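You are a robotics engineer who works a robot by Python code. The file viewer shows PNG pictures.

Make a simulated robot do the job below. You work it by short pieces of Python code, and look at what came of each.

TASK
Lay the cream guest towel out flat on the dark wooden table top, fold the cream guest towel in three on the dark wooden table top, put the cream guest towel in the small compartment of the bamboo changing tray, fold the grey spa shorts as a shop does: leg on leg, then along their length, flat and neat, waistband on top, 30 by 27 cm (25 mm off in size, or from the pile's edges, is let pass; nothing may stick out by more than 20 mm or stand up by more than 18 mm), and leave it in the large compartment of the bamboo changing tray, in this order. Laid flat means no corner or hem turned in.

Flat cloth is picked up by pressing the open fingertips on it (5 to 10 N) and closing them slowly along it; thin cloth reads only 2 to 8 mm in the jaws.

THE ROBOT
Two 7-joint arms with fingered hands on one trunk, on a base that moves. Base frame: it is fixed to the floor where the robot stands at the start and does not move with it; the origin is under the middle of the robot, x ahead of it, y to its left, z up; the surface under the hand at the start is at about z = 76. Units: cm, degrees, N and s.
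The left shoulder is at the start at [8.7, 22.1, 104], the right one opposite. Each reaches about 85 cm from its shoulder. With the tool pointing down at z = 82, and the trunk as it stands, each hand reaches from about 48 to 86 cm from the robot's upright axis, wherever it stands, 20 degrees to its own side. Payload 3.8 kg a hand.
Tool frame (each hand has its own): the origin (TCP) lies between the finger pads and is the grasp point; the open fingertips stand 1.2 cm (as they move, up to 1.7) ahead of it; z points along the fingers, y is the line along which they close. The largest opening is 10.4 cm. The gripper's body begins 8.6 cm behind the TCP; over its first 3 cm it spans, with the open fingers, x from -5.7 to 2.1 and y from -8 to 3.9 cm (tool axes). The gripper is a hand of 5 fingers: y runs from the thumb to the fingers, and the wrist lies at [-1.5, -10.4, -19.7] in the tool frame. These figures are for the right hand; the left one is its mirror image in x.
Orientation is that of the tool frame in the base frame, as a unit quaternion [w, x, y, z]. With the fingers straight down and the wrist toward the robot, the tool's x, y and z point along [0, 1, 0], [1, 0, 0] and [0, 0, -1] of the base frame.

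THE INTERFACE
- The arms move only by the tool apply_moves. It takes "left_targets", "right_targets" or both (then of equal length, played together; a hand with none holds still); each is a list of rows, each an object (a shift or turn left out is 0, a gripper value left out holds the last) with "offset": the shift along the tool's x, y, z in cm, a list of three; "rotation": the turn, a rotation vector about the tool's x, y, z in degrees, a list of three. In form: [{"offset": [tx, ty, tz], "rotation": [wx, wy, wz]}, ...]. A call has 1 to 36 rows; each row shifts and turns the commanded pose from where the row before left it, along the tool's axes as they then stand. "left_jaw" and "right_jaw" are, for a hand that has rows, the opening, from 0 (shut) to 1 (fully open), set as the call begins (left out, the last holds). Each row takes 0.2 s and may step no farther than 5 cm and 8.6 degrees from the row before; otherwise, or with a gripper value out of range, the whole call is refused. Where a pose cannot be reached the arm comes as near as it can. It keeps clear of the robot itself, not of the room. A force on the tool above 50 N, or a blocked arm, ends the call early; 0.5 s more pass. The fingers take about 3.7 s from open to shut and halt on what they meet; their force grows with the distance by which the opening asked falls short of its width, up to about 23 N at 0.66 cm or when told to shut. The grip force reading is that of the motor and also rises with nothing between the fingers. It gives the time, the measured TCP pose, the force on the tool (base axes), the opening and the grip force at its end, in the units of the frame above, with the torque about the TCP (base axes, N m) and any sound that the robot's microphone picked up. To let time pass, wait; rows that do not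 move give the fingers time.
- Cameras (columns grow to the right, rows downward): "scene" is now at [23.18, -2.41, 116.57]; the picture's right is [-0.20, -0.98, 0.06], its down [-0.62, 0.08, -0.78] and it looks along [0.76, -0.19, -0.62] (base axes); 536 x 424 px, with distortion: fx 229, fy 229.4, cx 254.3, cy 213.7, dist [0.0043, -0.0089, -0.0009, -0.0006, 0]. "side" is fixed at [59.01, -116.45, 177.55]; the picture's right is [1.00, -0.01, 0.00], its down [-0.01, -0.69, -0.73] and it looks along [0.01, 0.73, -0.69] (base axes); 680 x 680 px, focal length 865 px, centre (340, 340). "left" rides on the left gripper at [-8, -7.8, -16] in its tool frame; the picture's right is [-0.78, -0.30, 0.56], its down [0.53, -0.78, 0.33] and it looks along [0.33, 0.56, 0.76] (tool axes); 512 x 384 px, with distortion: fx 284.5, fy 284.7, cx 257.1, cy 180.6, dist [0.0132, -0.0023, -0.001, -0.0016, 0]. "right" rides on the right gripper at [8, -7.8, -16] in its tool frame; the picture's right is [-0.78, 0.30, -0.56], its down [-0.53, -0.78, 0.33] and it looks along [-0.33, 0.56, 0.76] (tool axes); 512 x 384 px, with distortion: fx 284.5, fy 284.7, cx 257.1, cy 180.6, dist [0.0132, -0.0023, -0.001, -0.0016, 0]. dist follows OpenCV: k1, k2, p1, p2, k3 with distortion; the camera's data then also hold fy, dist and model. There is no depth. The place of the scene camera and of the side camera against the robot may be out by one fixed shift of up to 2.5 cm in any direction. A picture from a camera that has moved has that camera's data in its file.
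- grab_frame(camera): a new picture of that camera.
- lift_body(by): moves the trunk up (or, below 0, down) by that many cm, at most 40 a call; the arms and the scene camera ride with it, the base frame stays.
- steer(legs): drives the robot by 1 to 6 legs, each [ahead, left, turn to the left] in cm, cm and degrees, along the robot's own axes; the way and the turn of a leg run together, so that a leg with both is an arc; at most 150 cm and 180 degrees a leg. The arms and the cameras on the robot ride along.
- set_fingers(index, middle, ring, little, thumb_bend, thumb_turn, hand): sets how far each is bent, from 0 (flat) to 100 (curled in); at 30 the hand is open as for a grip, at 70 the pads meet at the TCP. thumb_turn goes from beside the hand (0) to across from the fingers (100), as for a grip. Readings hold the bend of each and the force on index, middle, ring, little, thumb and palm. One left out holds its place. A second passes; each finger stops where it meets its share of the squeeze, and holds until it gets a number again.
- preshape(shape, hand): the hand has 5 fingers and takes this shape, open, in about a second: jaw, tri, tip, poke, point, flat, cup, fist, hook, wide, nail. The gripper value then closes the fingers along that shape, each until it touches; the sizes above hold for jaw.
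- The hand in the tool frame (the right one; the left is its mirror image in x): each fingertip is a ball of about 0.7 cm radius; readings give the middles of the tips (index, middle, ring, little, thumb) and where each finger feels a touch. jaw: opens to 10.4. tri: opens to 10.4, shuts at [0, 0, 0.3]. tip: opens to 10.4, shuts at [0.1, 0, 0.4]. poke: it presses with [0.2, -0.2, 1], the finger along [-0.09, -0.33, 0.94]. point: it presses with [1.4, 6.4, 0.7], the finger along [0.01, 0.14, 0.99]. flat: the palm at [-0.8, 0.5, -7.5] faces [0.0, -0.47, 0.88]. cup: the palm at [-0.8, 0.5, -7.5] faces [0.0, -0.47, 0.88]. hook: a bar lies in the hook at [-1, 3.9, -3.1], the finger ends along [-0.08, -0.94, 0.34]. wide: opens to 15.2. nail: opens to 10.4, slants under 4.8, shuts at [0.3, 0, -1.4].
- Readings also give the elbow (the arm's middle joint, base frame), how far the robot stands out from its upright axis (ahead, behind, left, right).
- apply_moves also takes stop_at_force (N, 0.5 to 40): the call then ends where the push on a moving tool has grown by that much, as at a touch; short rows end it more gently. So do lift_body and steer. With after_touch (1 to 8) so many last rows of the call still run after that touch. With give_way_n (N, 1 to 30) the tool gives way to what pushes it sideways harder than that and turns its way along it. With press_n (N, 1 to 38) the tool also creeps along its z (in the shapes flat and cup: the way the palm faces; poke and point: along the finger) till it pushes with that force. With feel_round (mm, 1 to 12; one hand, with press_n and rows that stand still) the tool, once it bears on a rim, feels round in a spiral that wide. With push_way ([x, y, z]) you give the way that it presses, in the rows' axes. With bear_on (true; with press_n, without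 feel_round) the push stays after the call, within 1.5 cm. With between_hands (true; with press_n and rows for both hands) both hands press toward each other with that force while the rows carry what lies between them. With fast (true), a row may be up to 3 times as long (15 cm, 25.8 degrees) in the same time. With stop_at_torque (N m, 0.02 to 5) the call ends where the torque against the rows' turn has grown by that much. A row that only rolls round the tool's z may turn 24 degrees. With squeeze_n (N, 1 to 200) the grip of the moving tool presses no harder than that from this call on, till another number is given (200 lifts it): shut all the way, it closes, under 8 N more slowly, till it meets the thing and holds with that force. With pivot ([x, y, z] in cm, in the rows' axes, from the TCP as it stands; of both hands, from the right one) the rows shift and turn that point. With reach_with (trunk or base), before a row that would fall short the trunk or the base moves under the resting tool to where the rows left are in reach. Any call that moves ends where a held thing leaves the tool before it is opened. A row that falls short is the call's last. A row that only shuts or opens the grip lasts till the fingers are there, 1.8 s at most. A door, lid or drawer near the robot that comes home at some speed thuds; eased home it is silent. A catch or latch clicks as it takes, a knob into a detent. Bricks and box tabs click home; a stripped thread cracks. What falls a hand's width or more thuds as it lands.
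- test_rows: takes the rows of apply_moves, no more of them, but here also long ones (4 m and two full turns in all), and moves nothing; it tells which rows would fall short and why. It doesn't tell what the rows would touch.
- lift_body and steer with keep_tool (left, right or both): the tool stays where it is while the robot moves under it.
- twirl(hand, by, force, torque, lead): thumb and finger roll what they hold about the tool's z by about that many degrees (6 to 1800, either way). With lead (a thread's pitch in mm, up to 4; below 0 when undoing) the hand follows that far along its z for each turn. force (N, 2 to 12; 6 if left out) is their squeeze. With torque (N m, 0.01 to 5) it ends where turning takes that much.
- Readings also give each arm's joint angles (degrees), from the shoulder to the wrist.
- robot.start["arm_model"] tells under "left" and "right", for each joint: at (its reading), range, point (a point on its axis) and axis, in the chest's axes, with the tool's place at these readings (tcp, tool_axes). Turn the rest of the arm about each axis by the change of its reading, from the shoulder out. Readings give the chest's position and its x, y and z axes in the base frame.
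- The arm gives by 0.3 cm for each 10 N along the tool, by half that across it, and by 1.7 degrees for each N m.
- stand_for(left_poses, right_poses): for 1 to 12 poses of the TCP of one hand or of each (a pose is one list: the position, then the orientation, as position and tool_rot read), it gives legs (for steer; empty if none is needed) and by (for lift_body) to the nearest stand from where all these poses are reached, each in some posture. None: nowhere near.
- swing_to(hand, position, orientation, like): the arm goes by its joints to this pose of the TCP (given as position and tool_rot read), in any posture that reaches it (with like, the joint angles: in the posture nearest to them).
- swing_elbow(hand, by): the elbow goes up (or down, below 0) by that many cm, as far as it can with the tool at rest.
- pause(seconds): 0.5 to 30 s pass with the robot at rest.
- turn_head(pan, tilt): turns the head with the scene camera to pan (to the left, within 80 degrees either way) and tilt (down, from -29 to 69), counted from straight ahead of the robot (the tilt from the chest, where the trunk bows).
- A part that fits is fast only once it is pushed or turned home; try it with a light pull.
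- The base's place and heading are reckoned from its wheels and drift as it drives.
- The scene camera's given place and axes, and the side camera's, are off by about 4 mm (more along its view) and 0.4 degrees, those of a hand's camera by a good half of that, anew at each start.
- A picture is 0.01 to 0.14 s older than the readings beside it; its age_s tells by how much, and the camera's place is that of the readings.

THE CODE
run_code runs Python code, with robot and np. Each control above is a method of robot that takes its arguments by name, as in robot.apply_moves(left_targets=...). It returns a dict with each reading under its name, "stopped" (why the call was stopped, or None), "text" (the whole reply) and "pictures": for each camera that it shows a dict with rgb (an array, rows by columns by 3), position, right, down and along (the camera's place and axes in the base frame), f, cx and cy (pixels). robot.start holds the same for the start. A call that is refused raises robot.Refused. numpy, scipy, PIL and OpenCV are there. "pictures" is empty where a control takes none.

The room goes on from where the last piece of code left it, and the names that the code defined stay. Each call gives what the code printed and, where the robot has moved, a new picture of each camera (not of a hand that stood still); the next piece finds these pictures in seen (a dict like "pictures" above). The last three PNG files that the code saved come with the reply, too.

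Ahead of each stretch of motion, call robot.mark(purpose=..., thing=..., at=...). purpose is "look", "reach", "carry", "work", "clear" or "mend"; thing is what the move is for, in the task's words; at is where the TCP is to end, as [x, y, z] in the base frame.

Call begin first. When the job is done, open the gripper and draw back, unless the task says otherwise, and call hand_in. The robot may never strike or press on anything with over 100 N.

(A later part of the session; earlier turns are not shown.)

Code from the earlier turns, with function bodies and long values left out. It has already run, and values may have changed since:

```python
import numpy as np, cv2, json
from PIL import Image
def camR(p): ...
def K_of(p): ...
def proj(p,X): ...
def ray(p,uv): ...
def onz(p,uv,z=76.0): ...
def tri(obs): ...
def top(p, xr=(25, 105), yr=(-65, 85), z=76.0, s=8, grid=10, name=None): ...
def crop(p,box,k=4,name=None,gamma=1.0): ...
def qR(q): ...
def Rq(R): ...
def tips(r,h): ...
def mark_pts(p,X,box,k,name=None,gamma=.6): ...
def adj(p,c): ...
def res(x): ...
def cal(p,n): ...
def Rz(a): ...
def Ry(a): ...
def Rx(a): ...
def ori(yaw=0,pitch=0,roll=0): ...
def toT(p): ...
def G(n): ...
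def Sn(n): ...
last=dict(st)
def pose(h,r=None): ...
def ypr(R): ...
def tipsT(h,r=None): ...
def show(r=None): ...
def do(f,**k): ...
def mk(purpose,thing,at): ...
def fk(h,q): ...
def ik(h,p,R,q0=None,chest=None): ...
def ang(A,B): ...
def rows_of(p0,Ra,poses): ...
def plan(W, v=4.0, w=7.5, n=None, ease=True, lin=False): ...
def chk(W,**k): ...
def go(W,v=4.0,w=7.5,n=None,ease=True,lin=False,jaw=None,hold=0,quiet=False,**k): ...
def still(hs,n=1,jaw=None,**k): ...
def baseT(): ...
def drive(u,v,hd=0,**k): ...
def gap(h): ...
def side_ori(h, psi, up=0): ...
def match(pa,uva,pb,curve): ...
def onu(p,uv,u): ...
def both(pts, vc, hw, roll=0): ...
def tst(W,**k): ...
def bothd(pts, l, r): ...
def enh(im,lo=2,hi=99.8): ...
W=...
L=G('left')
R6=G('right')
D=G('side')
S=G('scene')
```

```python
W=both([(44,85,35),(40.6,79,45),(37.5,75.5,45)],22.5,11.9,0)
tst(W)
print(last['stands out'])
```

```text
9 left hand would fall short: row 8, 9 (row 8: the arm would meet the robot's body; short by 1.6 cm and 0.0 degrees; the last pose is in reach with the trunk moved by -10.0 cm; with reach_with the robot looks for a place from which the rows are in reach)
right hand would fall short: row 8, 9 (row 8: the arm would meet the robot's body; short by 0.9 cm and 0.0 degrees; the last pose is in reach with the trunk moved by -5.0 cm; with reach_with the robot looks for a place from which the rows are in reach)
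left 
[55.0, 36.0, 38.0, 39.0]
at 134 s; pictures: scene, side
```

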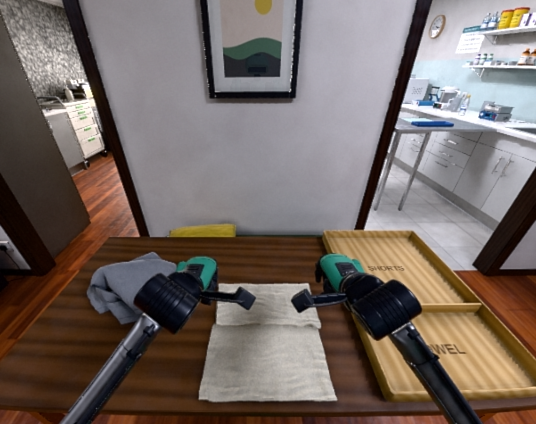

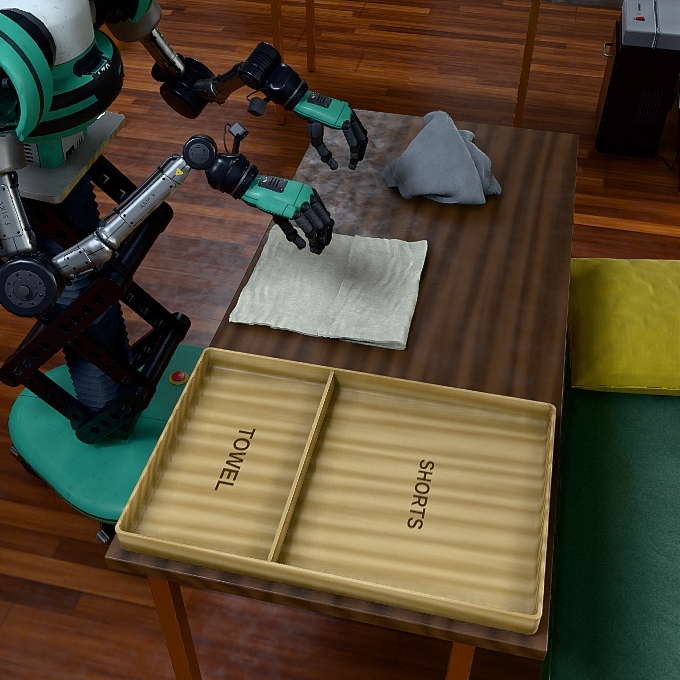

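```python
mk('reach','cream guest towel',[41,10.6,81])
do(robot.steer,legs=[[-6,0,0]])
W=both([(43,87,35),(40.5,81.5,45)],22.5,11.9,0)
if tst(W): go(W,jaw={'left':.5,'right':.5})
print(tipsT('left'),tipsT('right'))
L=G('left');R6=G('right');D=G('side');S=G('scene')
Image.fromarray(np.vstack([np.hstack([top(L,(32,57),(22,47),76.4,22,5),top(R6,(32,57),(-2,23),76.4,22,5)]),top(D,(32,57),(-2,48),76.4,22,5)])).save('a.png')
```

```text
7 every row is in reach
left 
t 137.9 stopped None base [4.41, 23.2, -13.6] chest [ -1.6   23.66 121.01]
  left [40.51 34.44 81.56] ypr [ 0.23 44.97 -0.22] F [ 1.35 -3.48  0.1 ] open 4.99 grip 0.1 ff [0.1, 0.0, 0.0, 0.0, 0.0, 0.0] q [-16.8, 25.8, -35.1, 116.1, -77.8, -41.0, 90.3]
  right [40.44 10.6  81.53] ypr [ 0.1  45.02  0.11] F [ 0.14 -0.58  0.  ] open 5.16 grip 0.0 ff [0.1, 0.0, 0.0, 0.1, 0.1, 0.0] q [-26.6, 14.3, -21.0, 117.4, -84.9, -25.0, 88.8]
  err {'left': [0.01, 0.04, 0.06], 'right': [-0.06, 0.0, 0.03]}
[[43.08 33.83 83.63]
 [43.1  35.49 83.6 ]
 [42.81 37.16 83.81]
 [42.09 38.63 84.9 ]
 [38.25 34.45 78.87]] [[43.11 11.22 83.56]
 [43.04  9.45 83.52]
 [42.87  7.82 83.92]
 [42.04  6.3  84.9 ]
 [38.26 10.68 78.92]]
at 138 s; pictures: scene, right, left, side, a.png
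```

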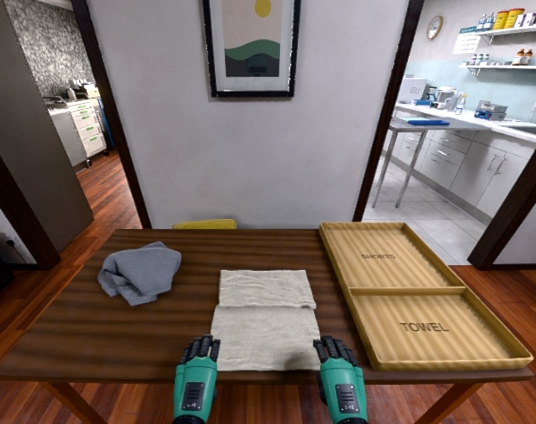

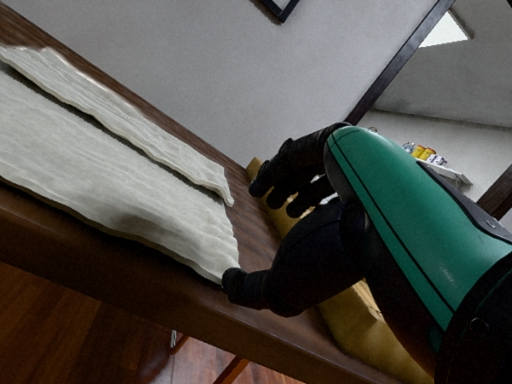

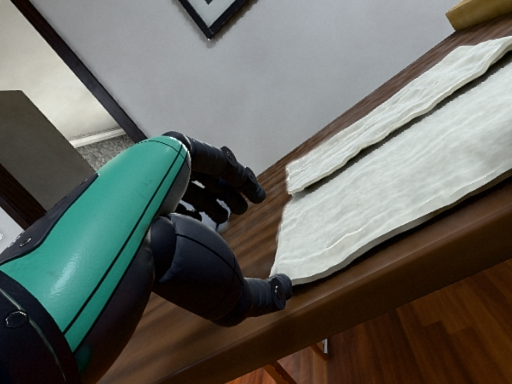

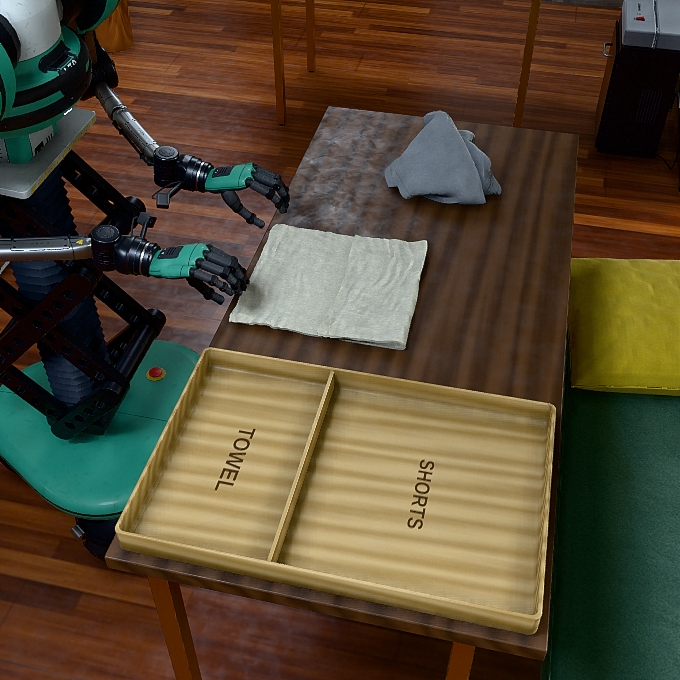

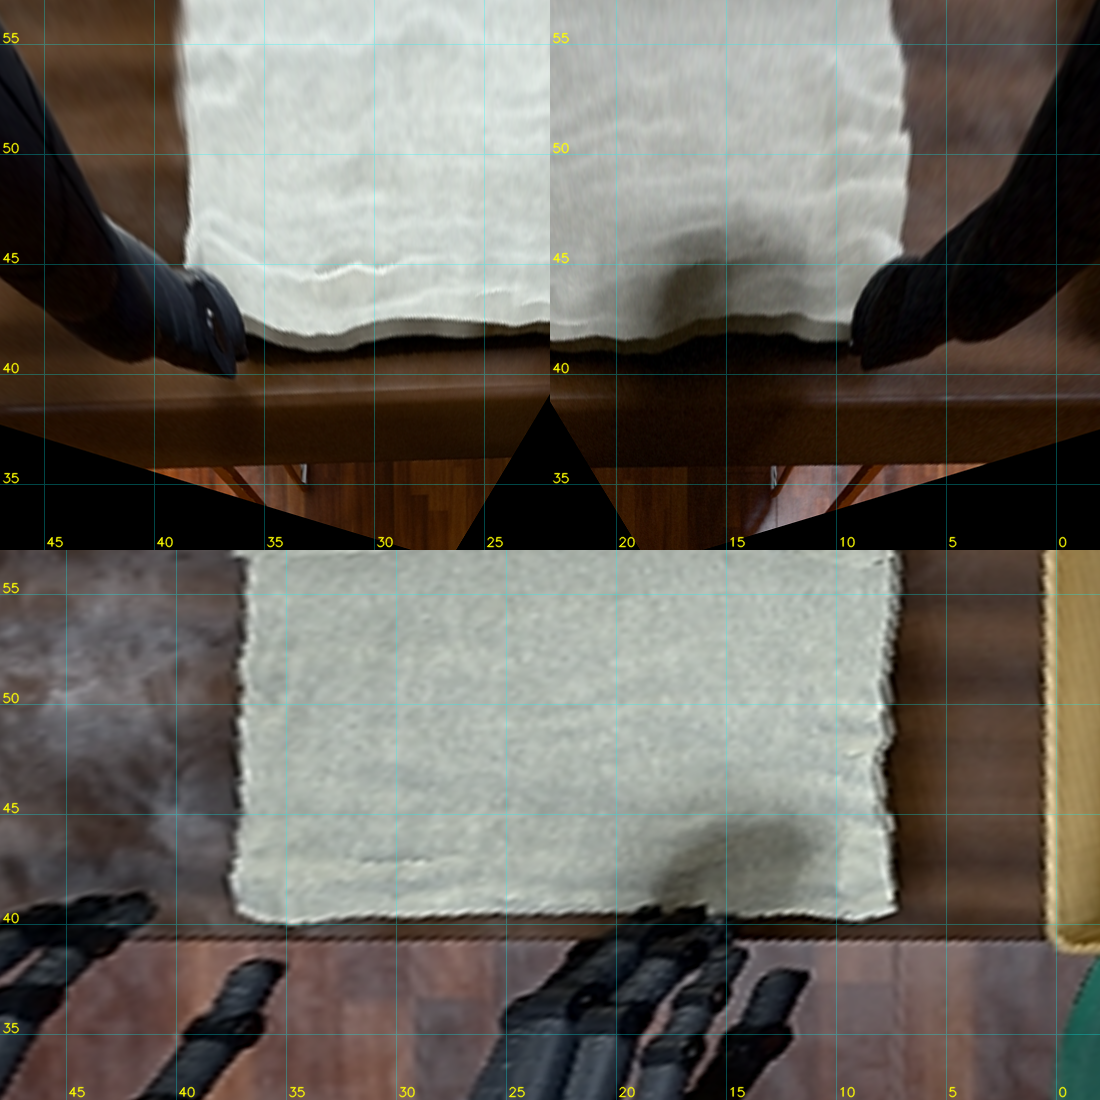

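```python
mk('work','cream guest towel',[37,10.6,75.1])
W=both([(40.2,75.6,45)],22.5,11.8,0)
if tst(both([(40.2,75,45),(36.8,75,45)],22.5,11.8,0)):
    go(W,v=2,quiet=True)
    pw=[0,-0.7071,0.7071]
    still(['left','right'],3,press_n=3,push_way=pw); show()
    Wd={h:[(pose(h)[0]+[-3.2,0,0],None)] for h in('left','right')}
    go(Wd,n=5,ease=False,press_n=3,push_way=pw)
print(tipsT('left'),tipsT('right'))
D=G('side'); top(D,(30,80),(-2,48),76.4,14,5,'a.png')
```

```text
5 every row is in reach
left 
t 141.2 stopped None base [4.41, 23.2, -13.6] chest [ -1.62  23.67 121.01]
  left [40.13 34.26 75.43] ypr [-0.24 45.2   0.44] F [ 1.09 -3.24  1.7 ] open 5.22 grip 0.1 ff [0.0, 0.1, 0.0, 0.1, 0.0, 0.1] q [-13.8, 24.1, -38.4, 103.1, -90.0, -42.0, 105.3]
  right [40.24 10.72 75.24] ypr [ 0.14 45.1   0.01] F [ 0.07 -0.7  -0.1 ] open 5.16 grip 0.1 ff [0.0, 0.0, 0.0, 0.0, 0.0, 0.0] q [-21.3, 17.6, -26.1, 103.9, -100.4, -30.7, 110.2]
t 142.7 stopped None base [4.41, 23.2, -13.6] chest [ -1.63  23.67 121.01]
  left [37.05 34.29 75.41] ypr [-0.2  45.29  0.35] F [ 2.05 -3.41  4.3 ] open 5.19 grip 0.1 ff [0.1, 0.0, 0.1, 0.1, 0.1, 0.0] q [-17.8, 26.1, -39.7, 105.7, -93.2, -44.8, 107.6]
  right [37.01 10.75 74.99] ypr [ 0.1  45.31  0.05] F [ 1.16 -0.13  3.1 ] open 5.31 grip 0.1 ff [0.1, 0.0, 0.0, 0.0, 0.0, 0.1] q [-25.4, 20.3, -28.1, 106.1, -103.6, -34.5, 113.7]
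  err {'left': [0.12, 0.02, -0.02], 'right': [-0.03, 0.03, -0.25]}
[[39.69 33.69 77.46]
 [39.57 35.35 77.46]
 [39.33 36.99 77.69]
 [38.61 38.45 78.79]
 [34.8  34.32 72.71]] [[39.66 11.4  77.03]
 [39.78  9.66 77.2 ]
 [39.43  7.96 77.39]
 [38.6   6.45 78.37]
 [34.84 10.82 72.37]]
at 143 s; pictures: scene, right, left, side, a.png
```

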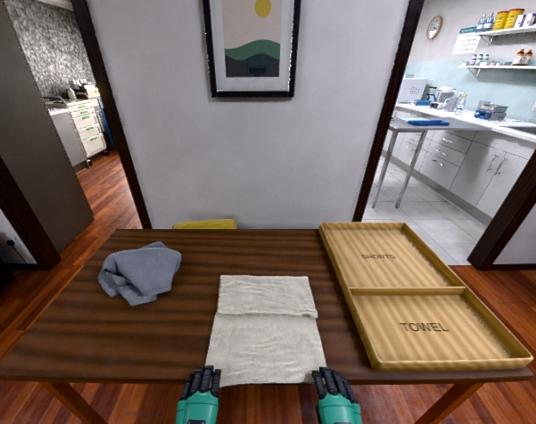

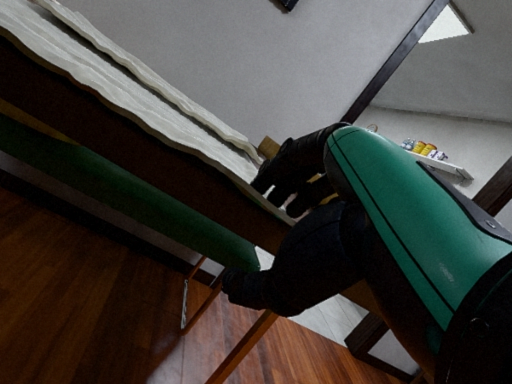

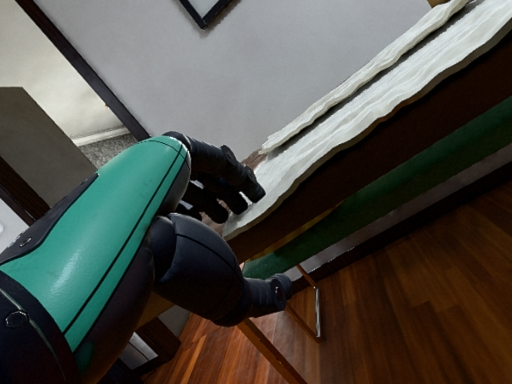

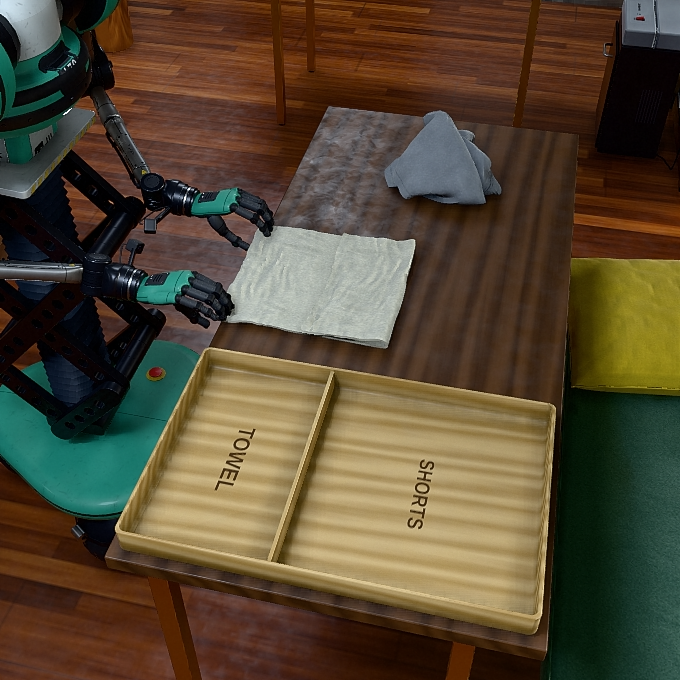

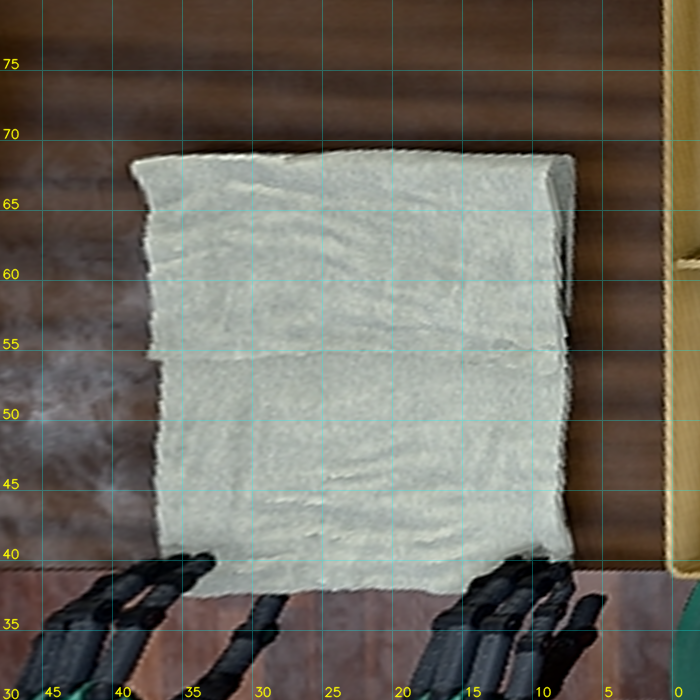

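```python
Wd={h:[(pose(h)[0]+[-0.7,0,0],None)] for h in('left','right')}
go(Wd,n=2,ease=False,quiet=True)
mk('reach','cream guest towel',[38.3,10.7,77.1])
go({'left':[([38.3,34.3,77.4],ori(0,45))],'right':[([38.3,10.7,77.1],ori(0,45))]},n=8,ease=False,hold=4,jaw={'left':0,'right':0})
print(gap('left'),gap('right'))
L=G('left');R6=G('right');D=G('side')
a=crop(L,(200,130,380,320),4,None,.8); b=crop(R6,(130,130,310,320),4,None,.7)
Image.fromarray(np.hstack([a,b])).save('a.png'); top(D,(30,80),(-2,48),76.8,14,5,'b.png')
```

```text
t 146.5 stopped None base [4.41, 23.2, -13.6] chest [ -1.69  23.67 121.01]
  left [38.31 34.25 77.58] ypr [ 0.23 44.97 -0.22] F [ 2.94 -4.13  6.7 ] open 0.0 grip 23.0 ff [0.0, 0.0, 0.0, 0.0, 0.1, 0.0] q [-17.9, 25.8, -37.7, 109.7, -88.1, -42.7, 101.8]
  right [38.3  10.63 77.17] ypr [-0.35 45.05  0.12] F [1.09 0.16 5.1 ] open 0.0 grip 23.1 ff [0.0, 0.0, 0.0, 0.1, 0.0, 0.0] q [-25.9, 18.3, -25.5, 110.1, -98.1, -31.2, 106.1]
  err {'left': [0.01, -0.05, 0.18], 'right': [-0.0, -0.07, 0.07]}
[1.41 1.01 0.65] [1.27 1.19 0.72]
at 147 s; pictures: scene, right, left, side, a.png, b.png
```

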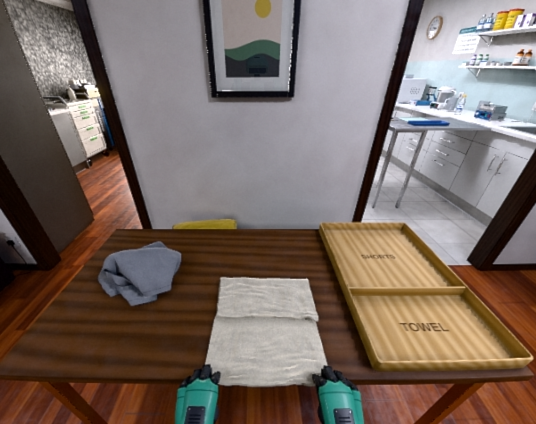

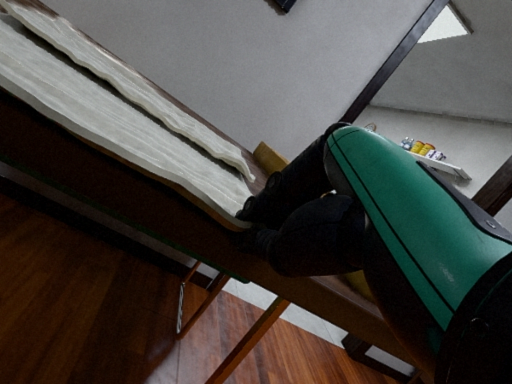

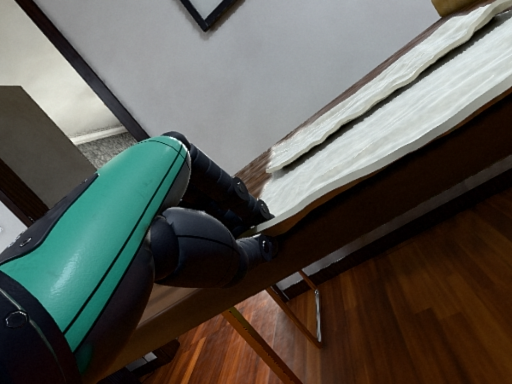

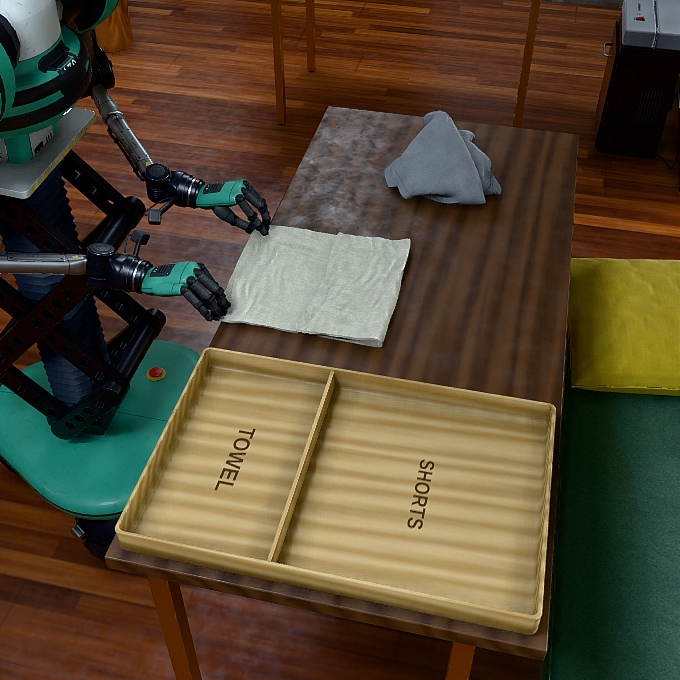

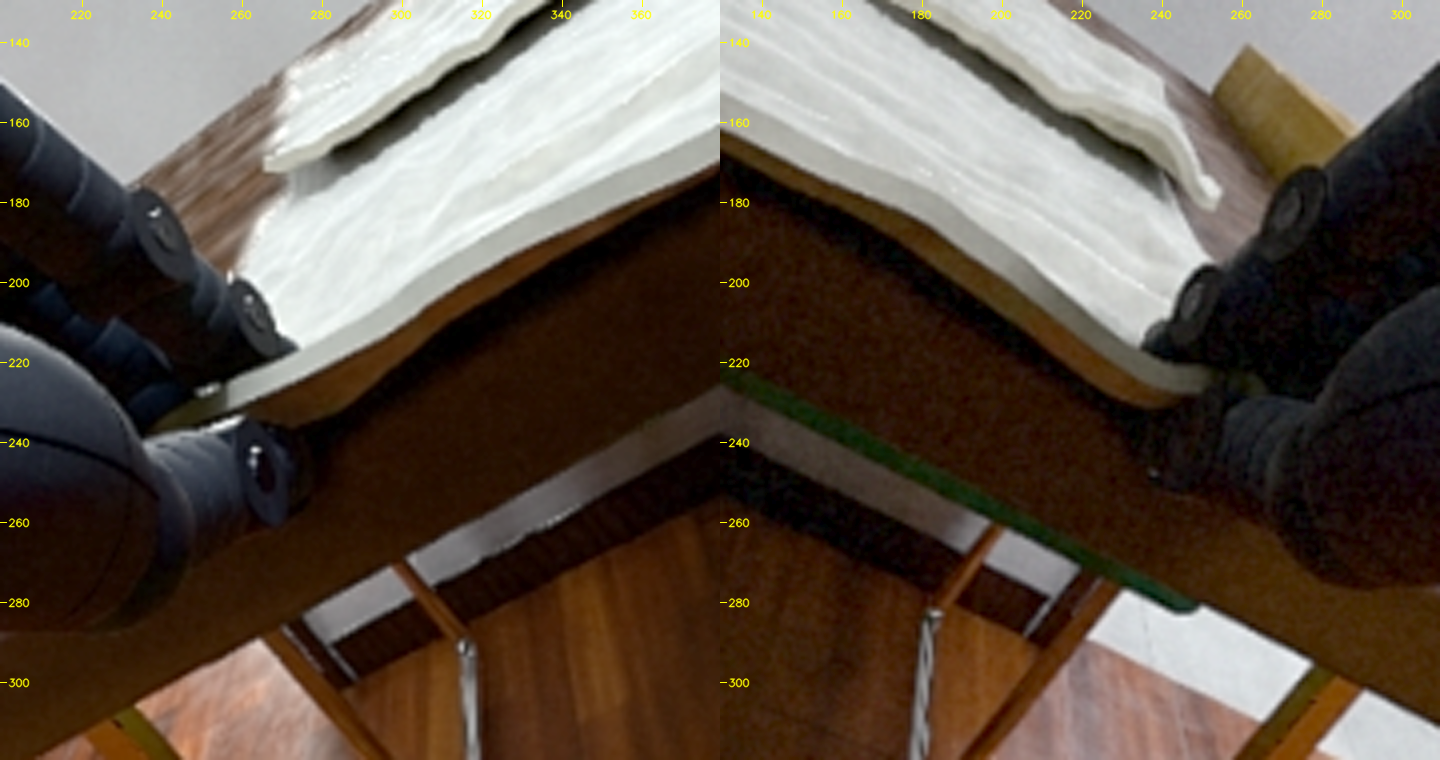

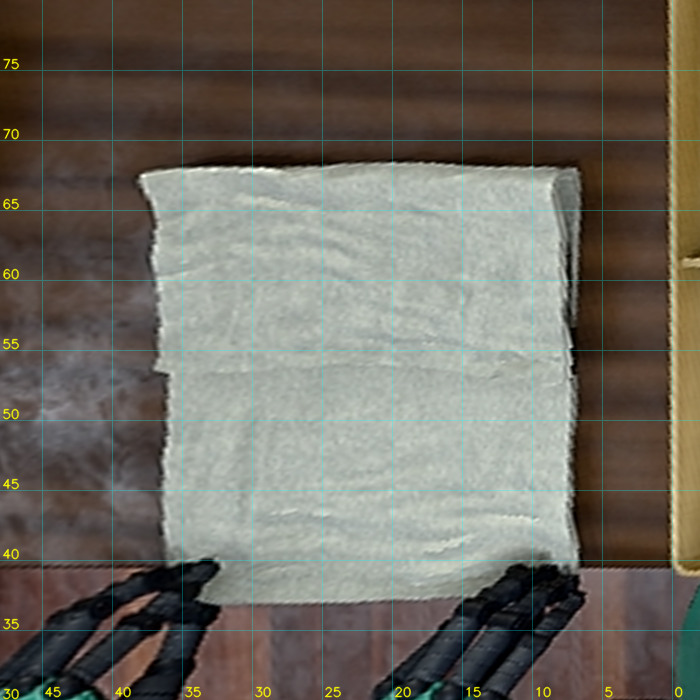

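```python
W=bothd([(40.2,82,38),(46,88,22),(53,90,6),(60,87.6,-8),(64,83.2,-17),(65.5,80.0,-22)],(-.1,34.4),(0,10.5))
if tst(W,v=2.8,w=6):
    mk('work','cream guest towel',[65.5,10.5,80])
    go(W,v=2.8,w=6); print(gap('left'),gap('right'))
D=G('side');S=G('scene')
Image.fromarray(np.hstack([top(p,(35,85),(-2,48),77.5,12,5) for p in (D,S)])).save('a.png'); crop(D,(290,205,430,360),6,'b.png',1.2)
```

```text
16 left hand would fall short: row 15, 16 (row 15: the arm is stretched; short by 1.0 cm and 1.0 degrees; the last pose is in reach with the trunk moved by -15.0 cm; with reach_with the robot looks for a place from which the rows are in reach)
right hand would fall short: row 15, 16 (row 15: the arm is stretched; short by 0.8 cm and 1.0 degrees; the last pose is in reach with the trunk moved by -15.0 cm; with reach_with the robot looks for a place from which the rows are in reach)
left
at 147 s; pictures: scene, side, a.png, b.png
```

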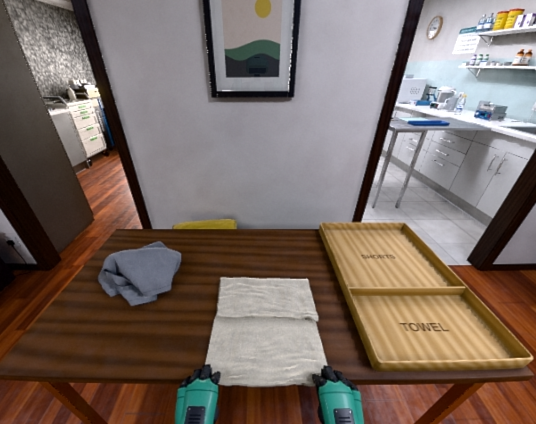

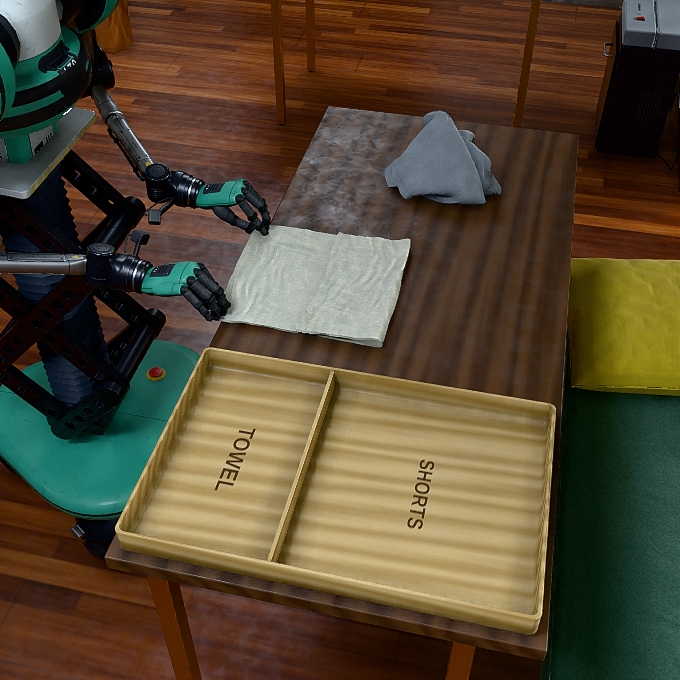

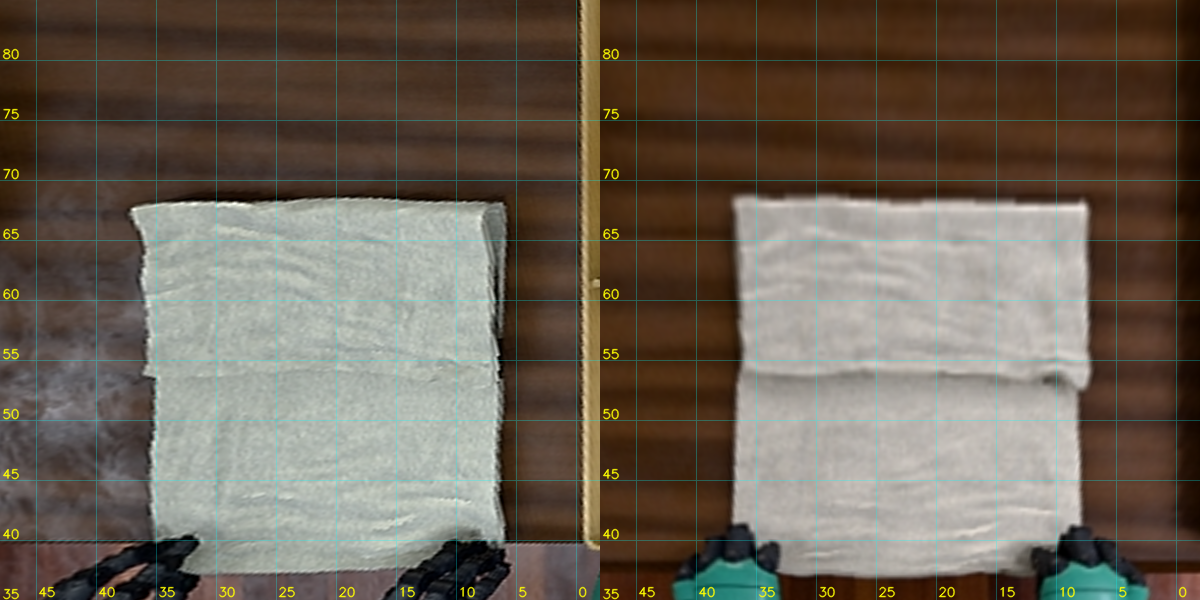

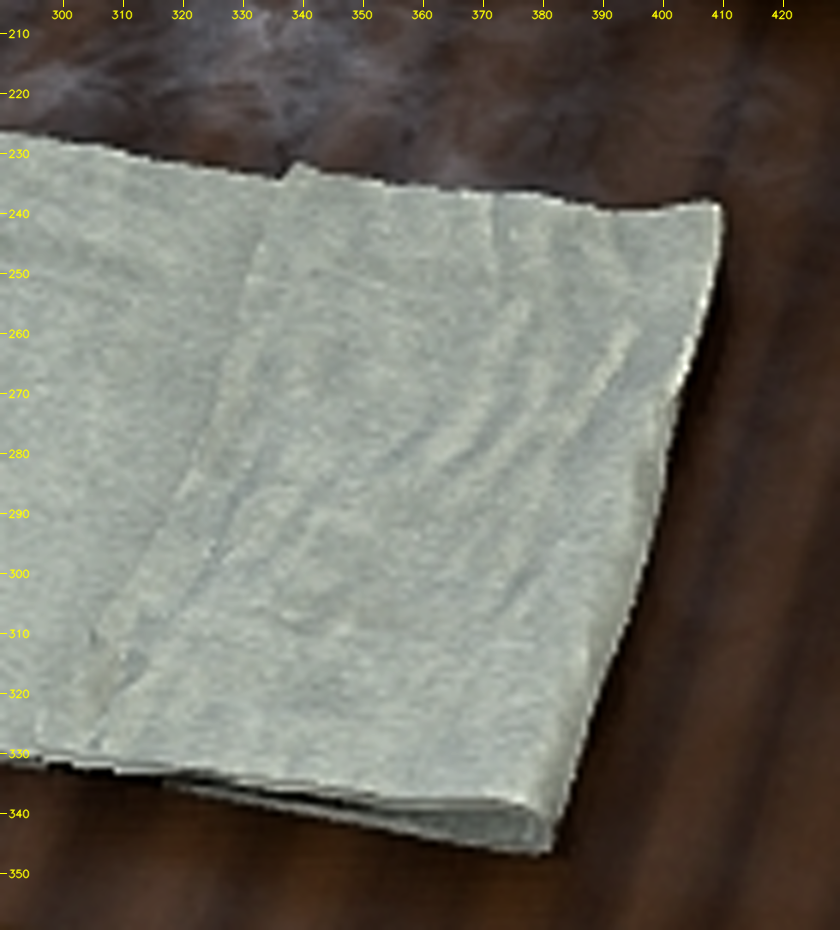

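```python
W=bothd([(40.2,82,38),(46,88,24),(53,90,10),(60,87.6,-2),(64,83.2,-9),(65.4,80.0,-12)],(-.1,34.4),(0,10.5))
if tst(W,v=2.8,w=6):
    mk('work','cream guest towel',[65.4,10.5,80])
    go(W,v=2.8,w=6); print(gap('left'),gap('right'))
D=G('side');S=G('scene')
Image.fromarray(np.hstack([top(p,(35,85),(-2,48),77.5,12,5) for p in (D,S)])).save('a.png'); crop(D,(290,205,430,360),6,'b.png',1.2)
```

```text
16 every row is in reach
left 
t 150.4 stopped None base [4.4, 23.2, -13.6] chest [ -1.57  23.68 120.97]
  left [65.26 34.15 79.7 ] ypr [ -0.23 -12.18  -0.08] F [-0.34 -2.45  0.  ] open 0.0 grip 23.1 ff [0.0, 0.1, 0.0, 0.2, 0.0, 0.0] q [60.3, 0.5, -33.6, 34.9, 19.3, -62.3, 20.2]
  right [65.41 10.61 79.77] ypr [  0.13 -12.63   0.32] F [-0.14  2.74  0.2 ] open 0.0 grip 22.8 ff [0.0, 0.2, 0.1, 0.0, 0.0, 0.0] q [59.7, 3.7, -33.2, 36.7, 21.7, -63.0, 17.9]
  err {'left': [-0.04, -0.25, -0.3], 'right': [0.01, 0.11, -0.23]}
[1.3  0.92 0.66] [1.17 1.07 0.63]
at 150 s; pictures: scene, right, left, side, a.png, b.png
```

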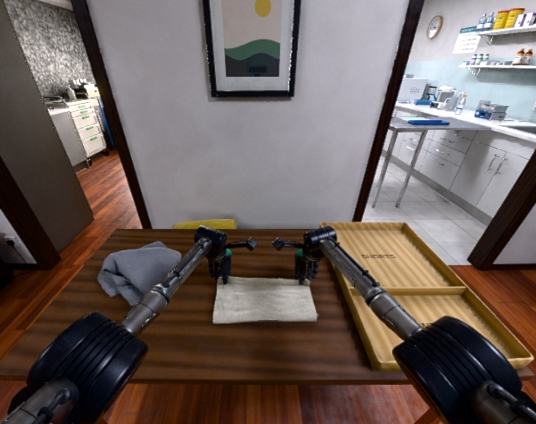

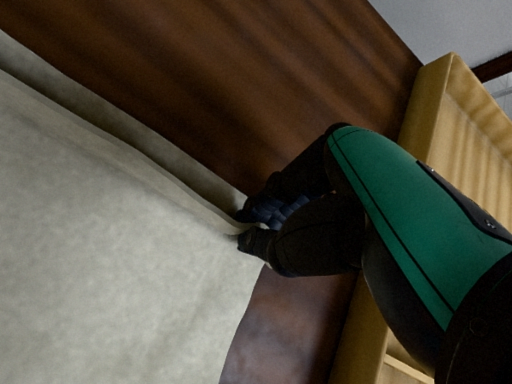

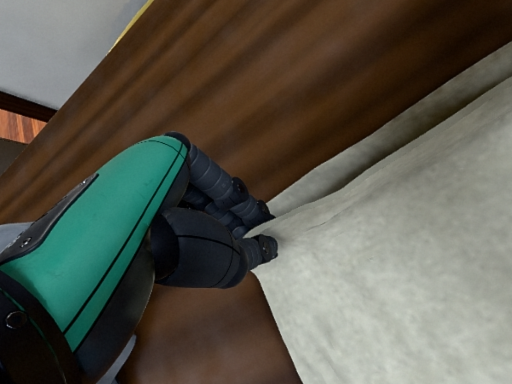

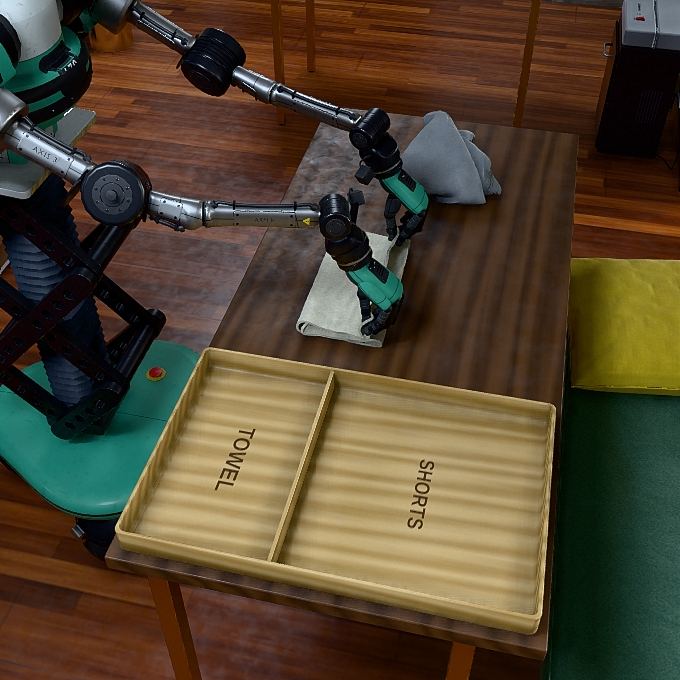

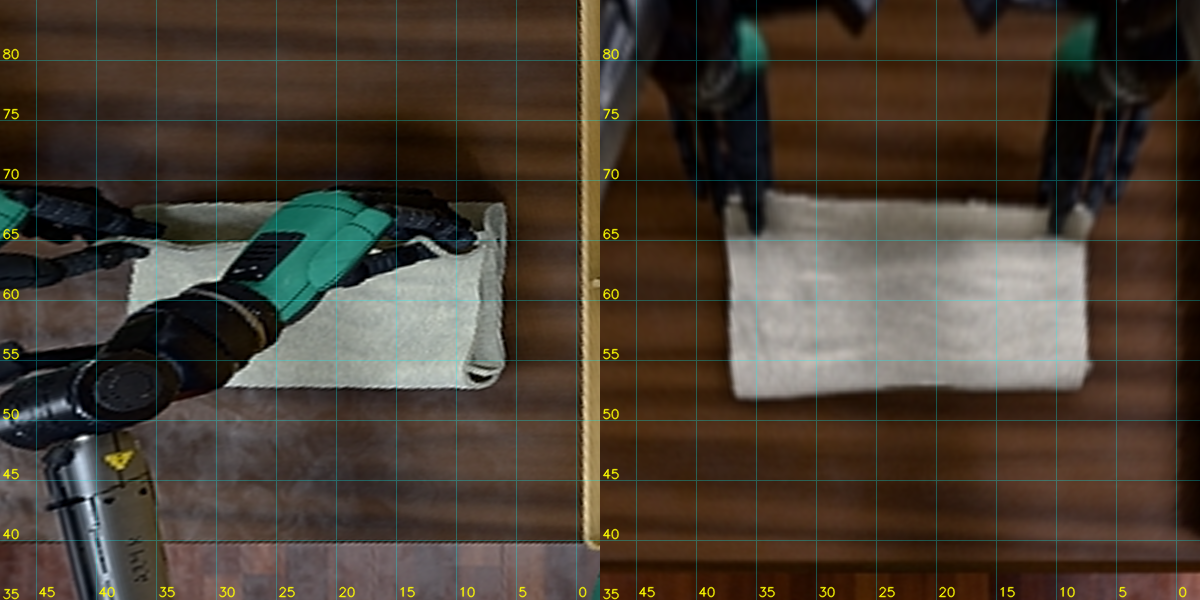

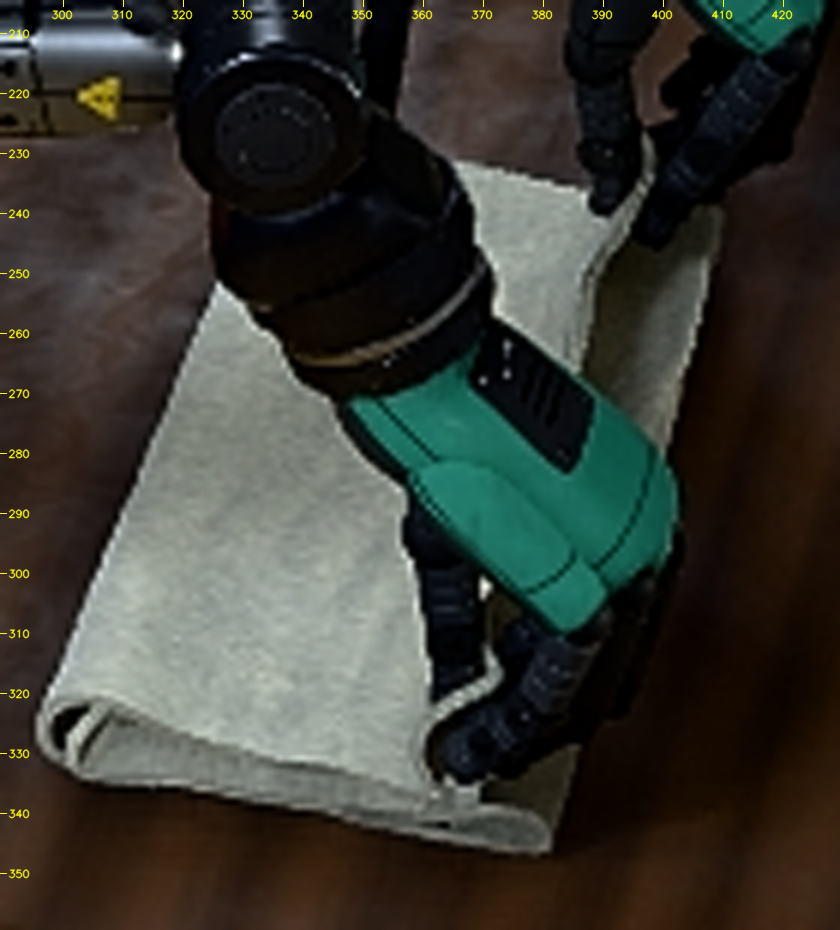

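```python
W=bothd([(66.3,80.0,-6),(68.6,80.0,4)],(-.1,34.3),(0,10.6))
W2=bothd([(69.3,81,8),(66,86,15)],(-.1,34.3),(0,10.6))
if tst({h:W[h]+W2[h] for h in W},v=1.5):
    mk('clear','cream guest towel',[66,10.6,86])
    go(W,n=5,ease=False,jaw={'left':.25,'right':.25},quiet=True)
    go(W2,v=2); do(robot.pause,seconds=1.0)
D=G('side');S=G('scene')
Image.fromarray(np.hstack([top(p,(35,85),(-2,48),77.5,12,5) for p in (D,S)])).save('a.png'); crop(D,(290,205,430,360),6,'b.png',1.2)
```

```text
10 every row is in reach
left 
t 153.6 stopped None base [4.41, 23.2, -13.6] chest [ -1.56  23.68 120.97]
  left [65.82 34.21 86.08] ypr [-0.01 14.89 -0.04] F [ 0.67 -1.49  0.3 ] open 2.67 grip 0.0 ff [0.1, 0.0, 0.1, 0.0, 0.0, 0.0] q [41.9, 13.6, -36.3, 75.9, 2.4, -56.1, 36.9]
  right [65.96 10.56 86.06] ypr [ 0.17 14.82 -0.15] F [ 0.26 -0.25 -0.1 ] open 2.7 grip 0.0 ff [0.0, 0.0, 0.0, 0.0, 0.0, 0.1] q [40.6, 16.0, -33.6, 77.2, 4.7, -55.3, 33.9]
  err {'left': [-0.08, -0.09, 0.08], 'right': [-0.04, -0.04, 0.06]}
at 155 s; pictures: scene, right, left, side, a.png, b.png
```

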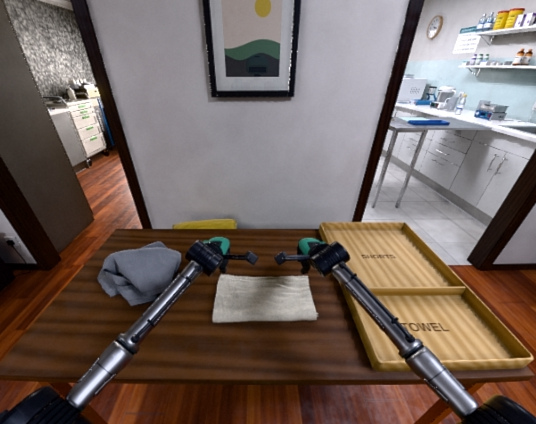

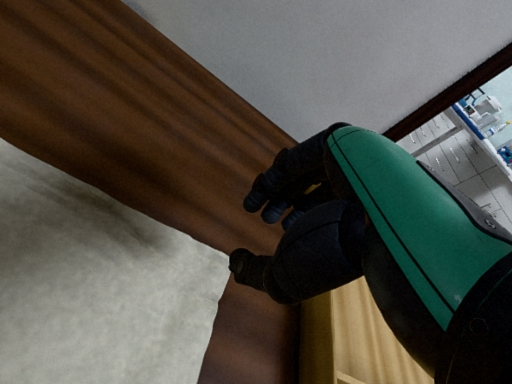

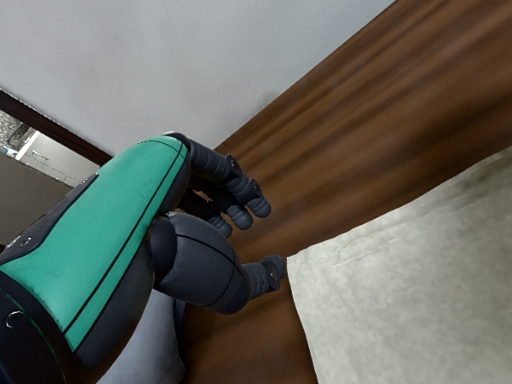

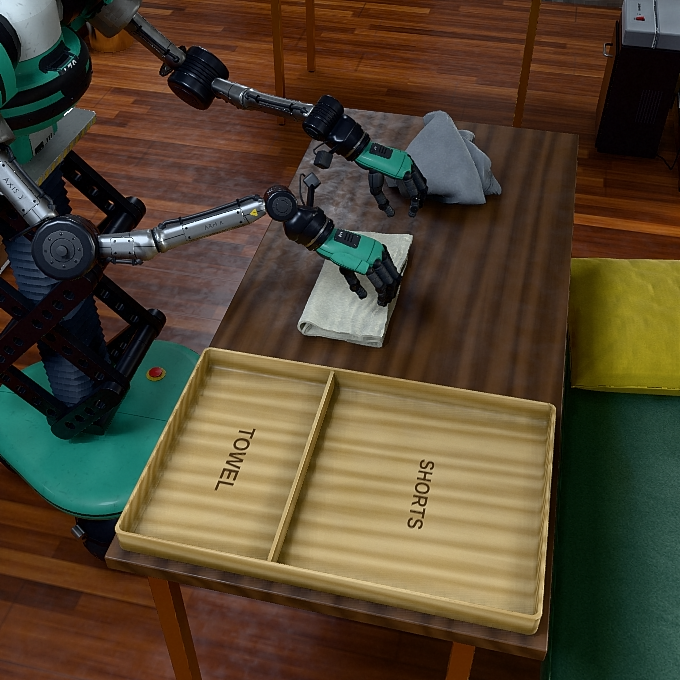

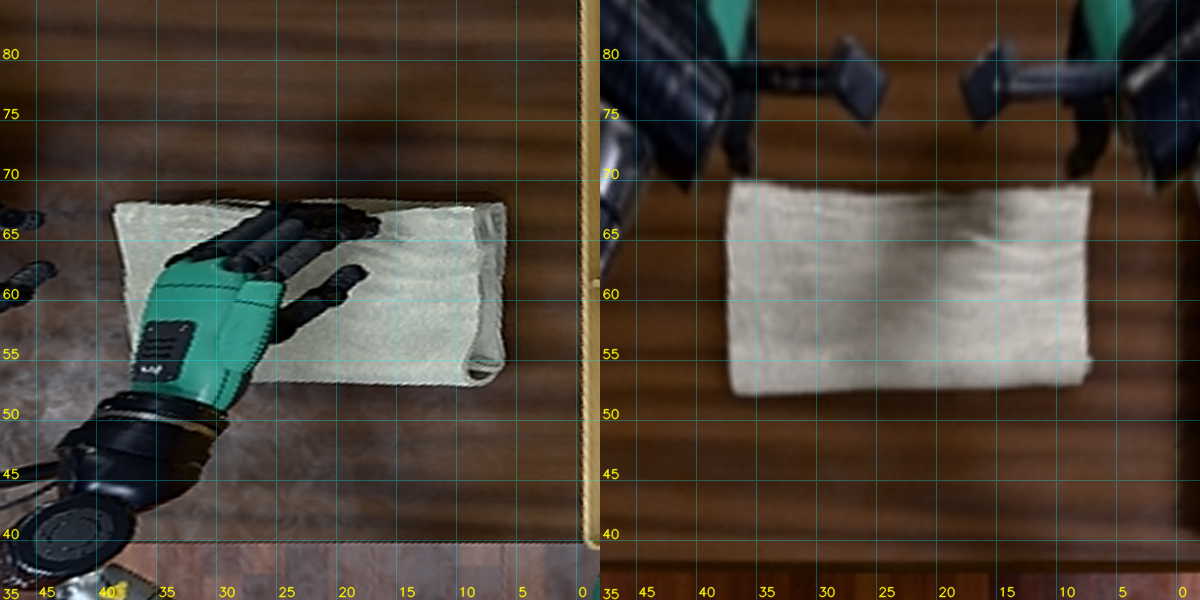

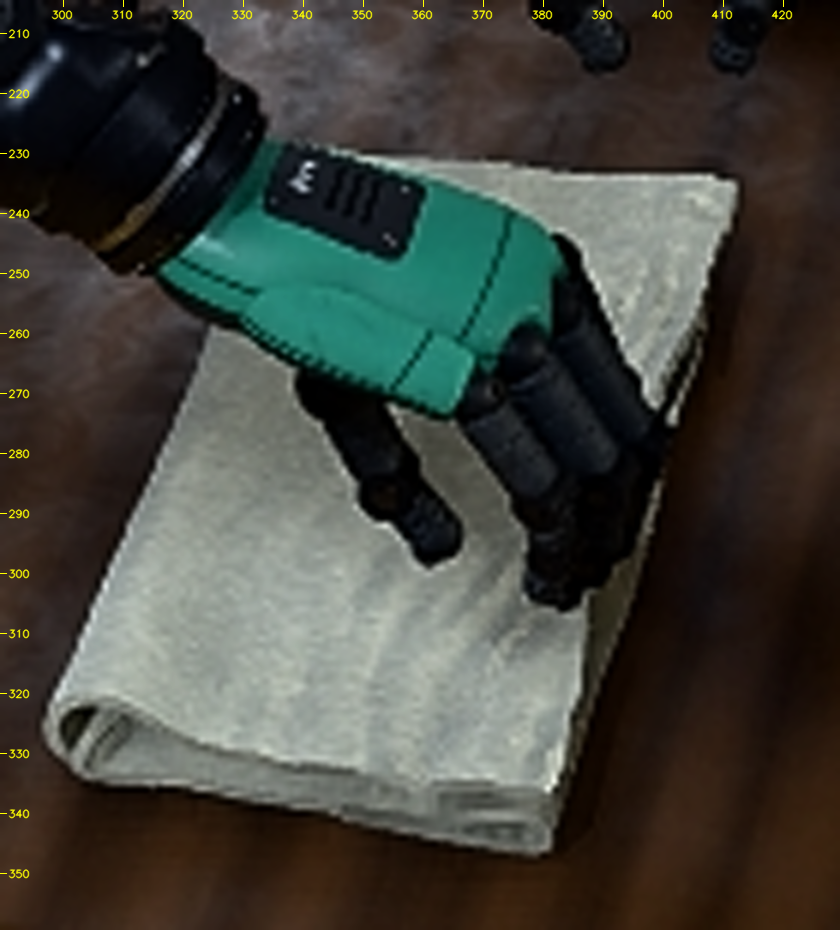

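```python
W=bothd([(57,84.5,22),(54.2,81,25)],(-.3,33.0),(0,11.6))
if tst(W,v=3):
    mk('reach','cream guest towel',[55.6,11.6,78])
    go(W,v=3,jaw={'left':.52,'right':.52})
print(tipsT('left'),tipsT('right'))
L=G('left');R6=G('right');D=G('side');S=G('scene')
Image.fromarray(np.vstack([np.hstack([top(L,(45,70),(22,47),77,22,5),top(R6,(45,70),(-2,23),77,22,5)]),top(D,(45,70),(-2,48),77,22,5)])).save('a.png')
```

```text
7 every row is in reach
left 
t 156.3 stopped None base [4.41, 23.2, -13.6] chest [ -1.61  23.67 120.99]
  left [53.91 33.06 80.92] ypr [-0.09 25.23  0.13] F [ 0.47 -1.94  0.1 ] open 5.31 grip 0.1 ff [0.0, 0.0, 0.1, 0.1, 0.1, 0.1] q [15.9, 21.2, -38.5, 100.5, -23.1, -51.0, 54.9]
  right [54.16 11.63 80.96] ypr [-0.14 25.11 -0.04] F [ 0.36 -0.63  0.1 ] open 5.34 grip 0.2 ff [0.0, 0.0, 0.0, 0.0, 0.0, 0.0] q [13.7, 23.2, -34.4, 101.9, -20.2, -48.6, 52.1]
  err {'left': [0.01, 0.06, -0.08], 'right': [-0.04, 0.03, -0.04]}
[[57.21 32.4  82.04]
 [57.2  34.12 82.03]
 [56.95 35.73 82.4 ]
 [56.63 37.35 83.59]
 [50.87 33.04 79.14]] [[57.42 12.16 82.01]
 [57.41 10.49 82.04]
 [57.23  8.78 82.41]
 [57.02  7.42 83.65]
 [51.16 11.64 79.17]]
at 156 s; pictures: scene, right, left, side, a.png
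```

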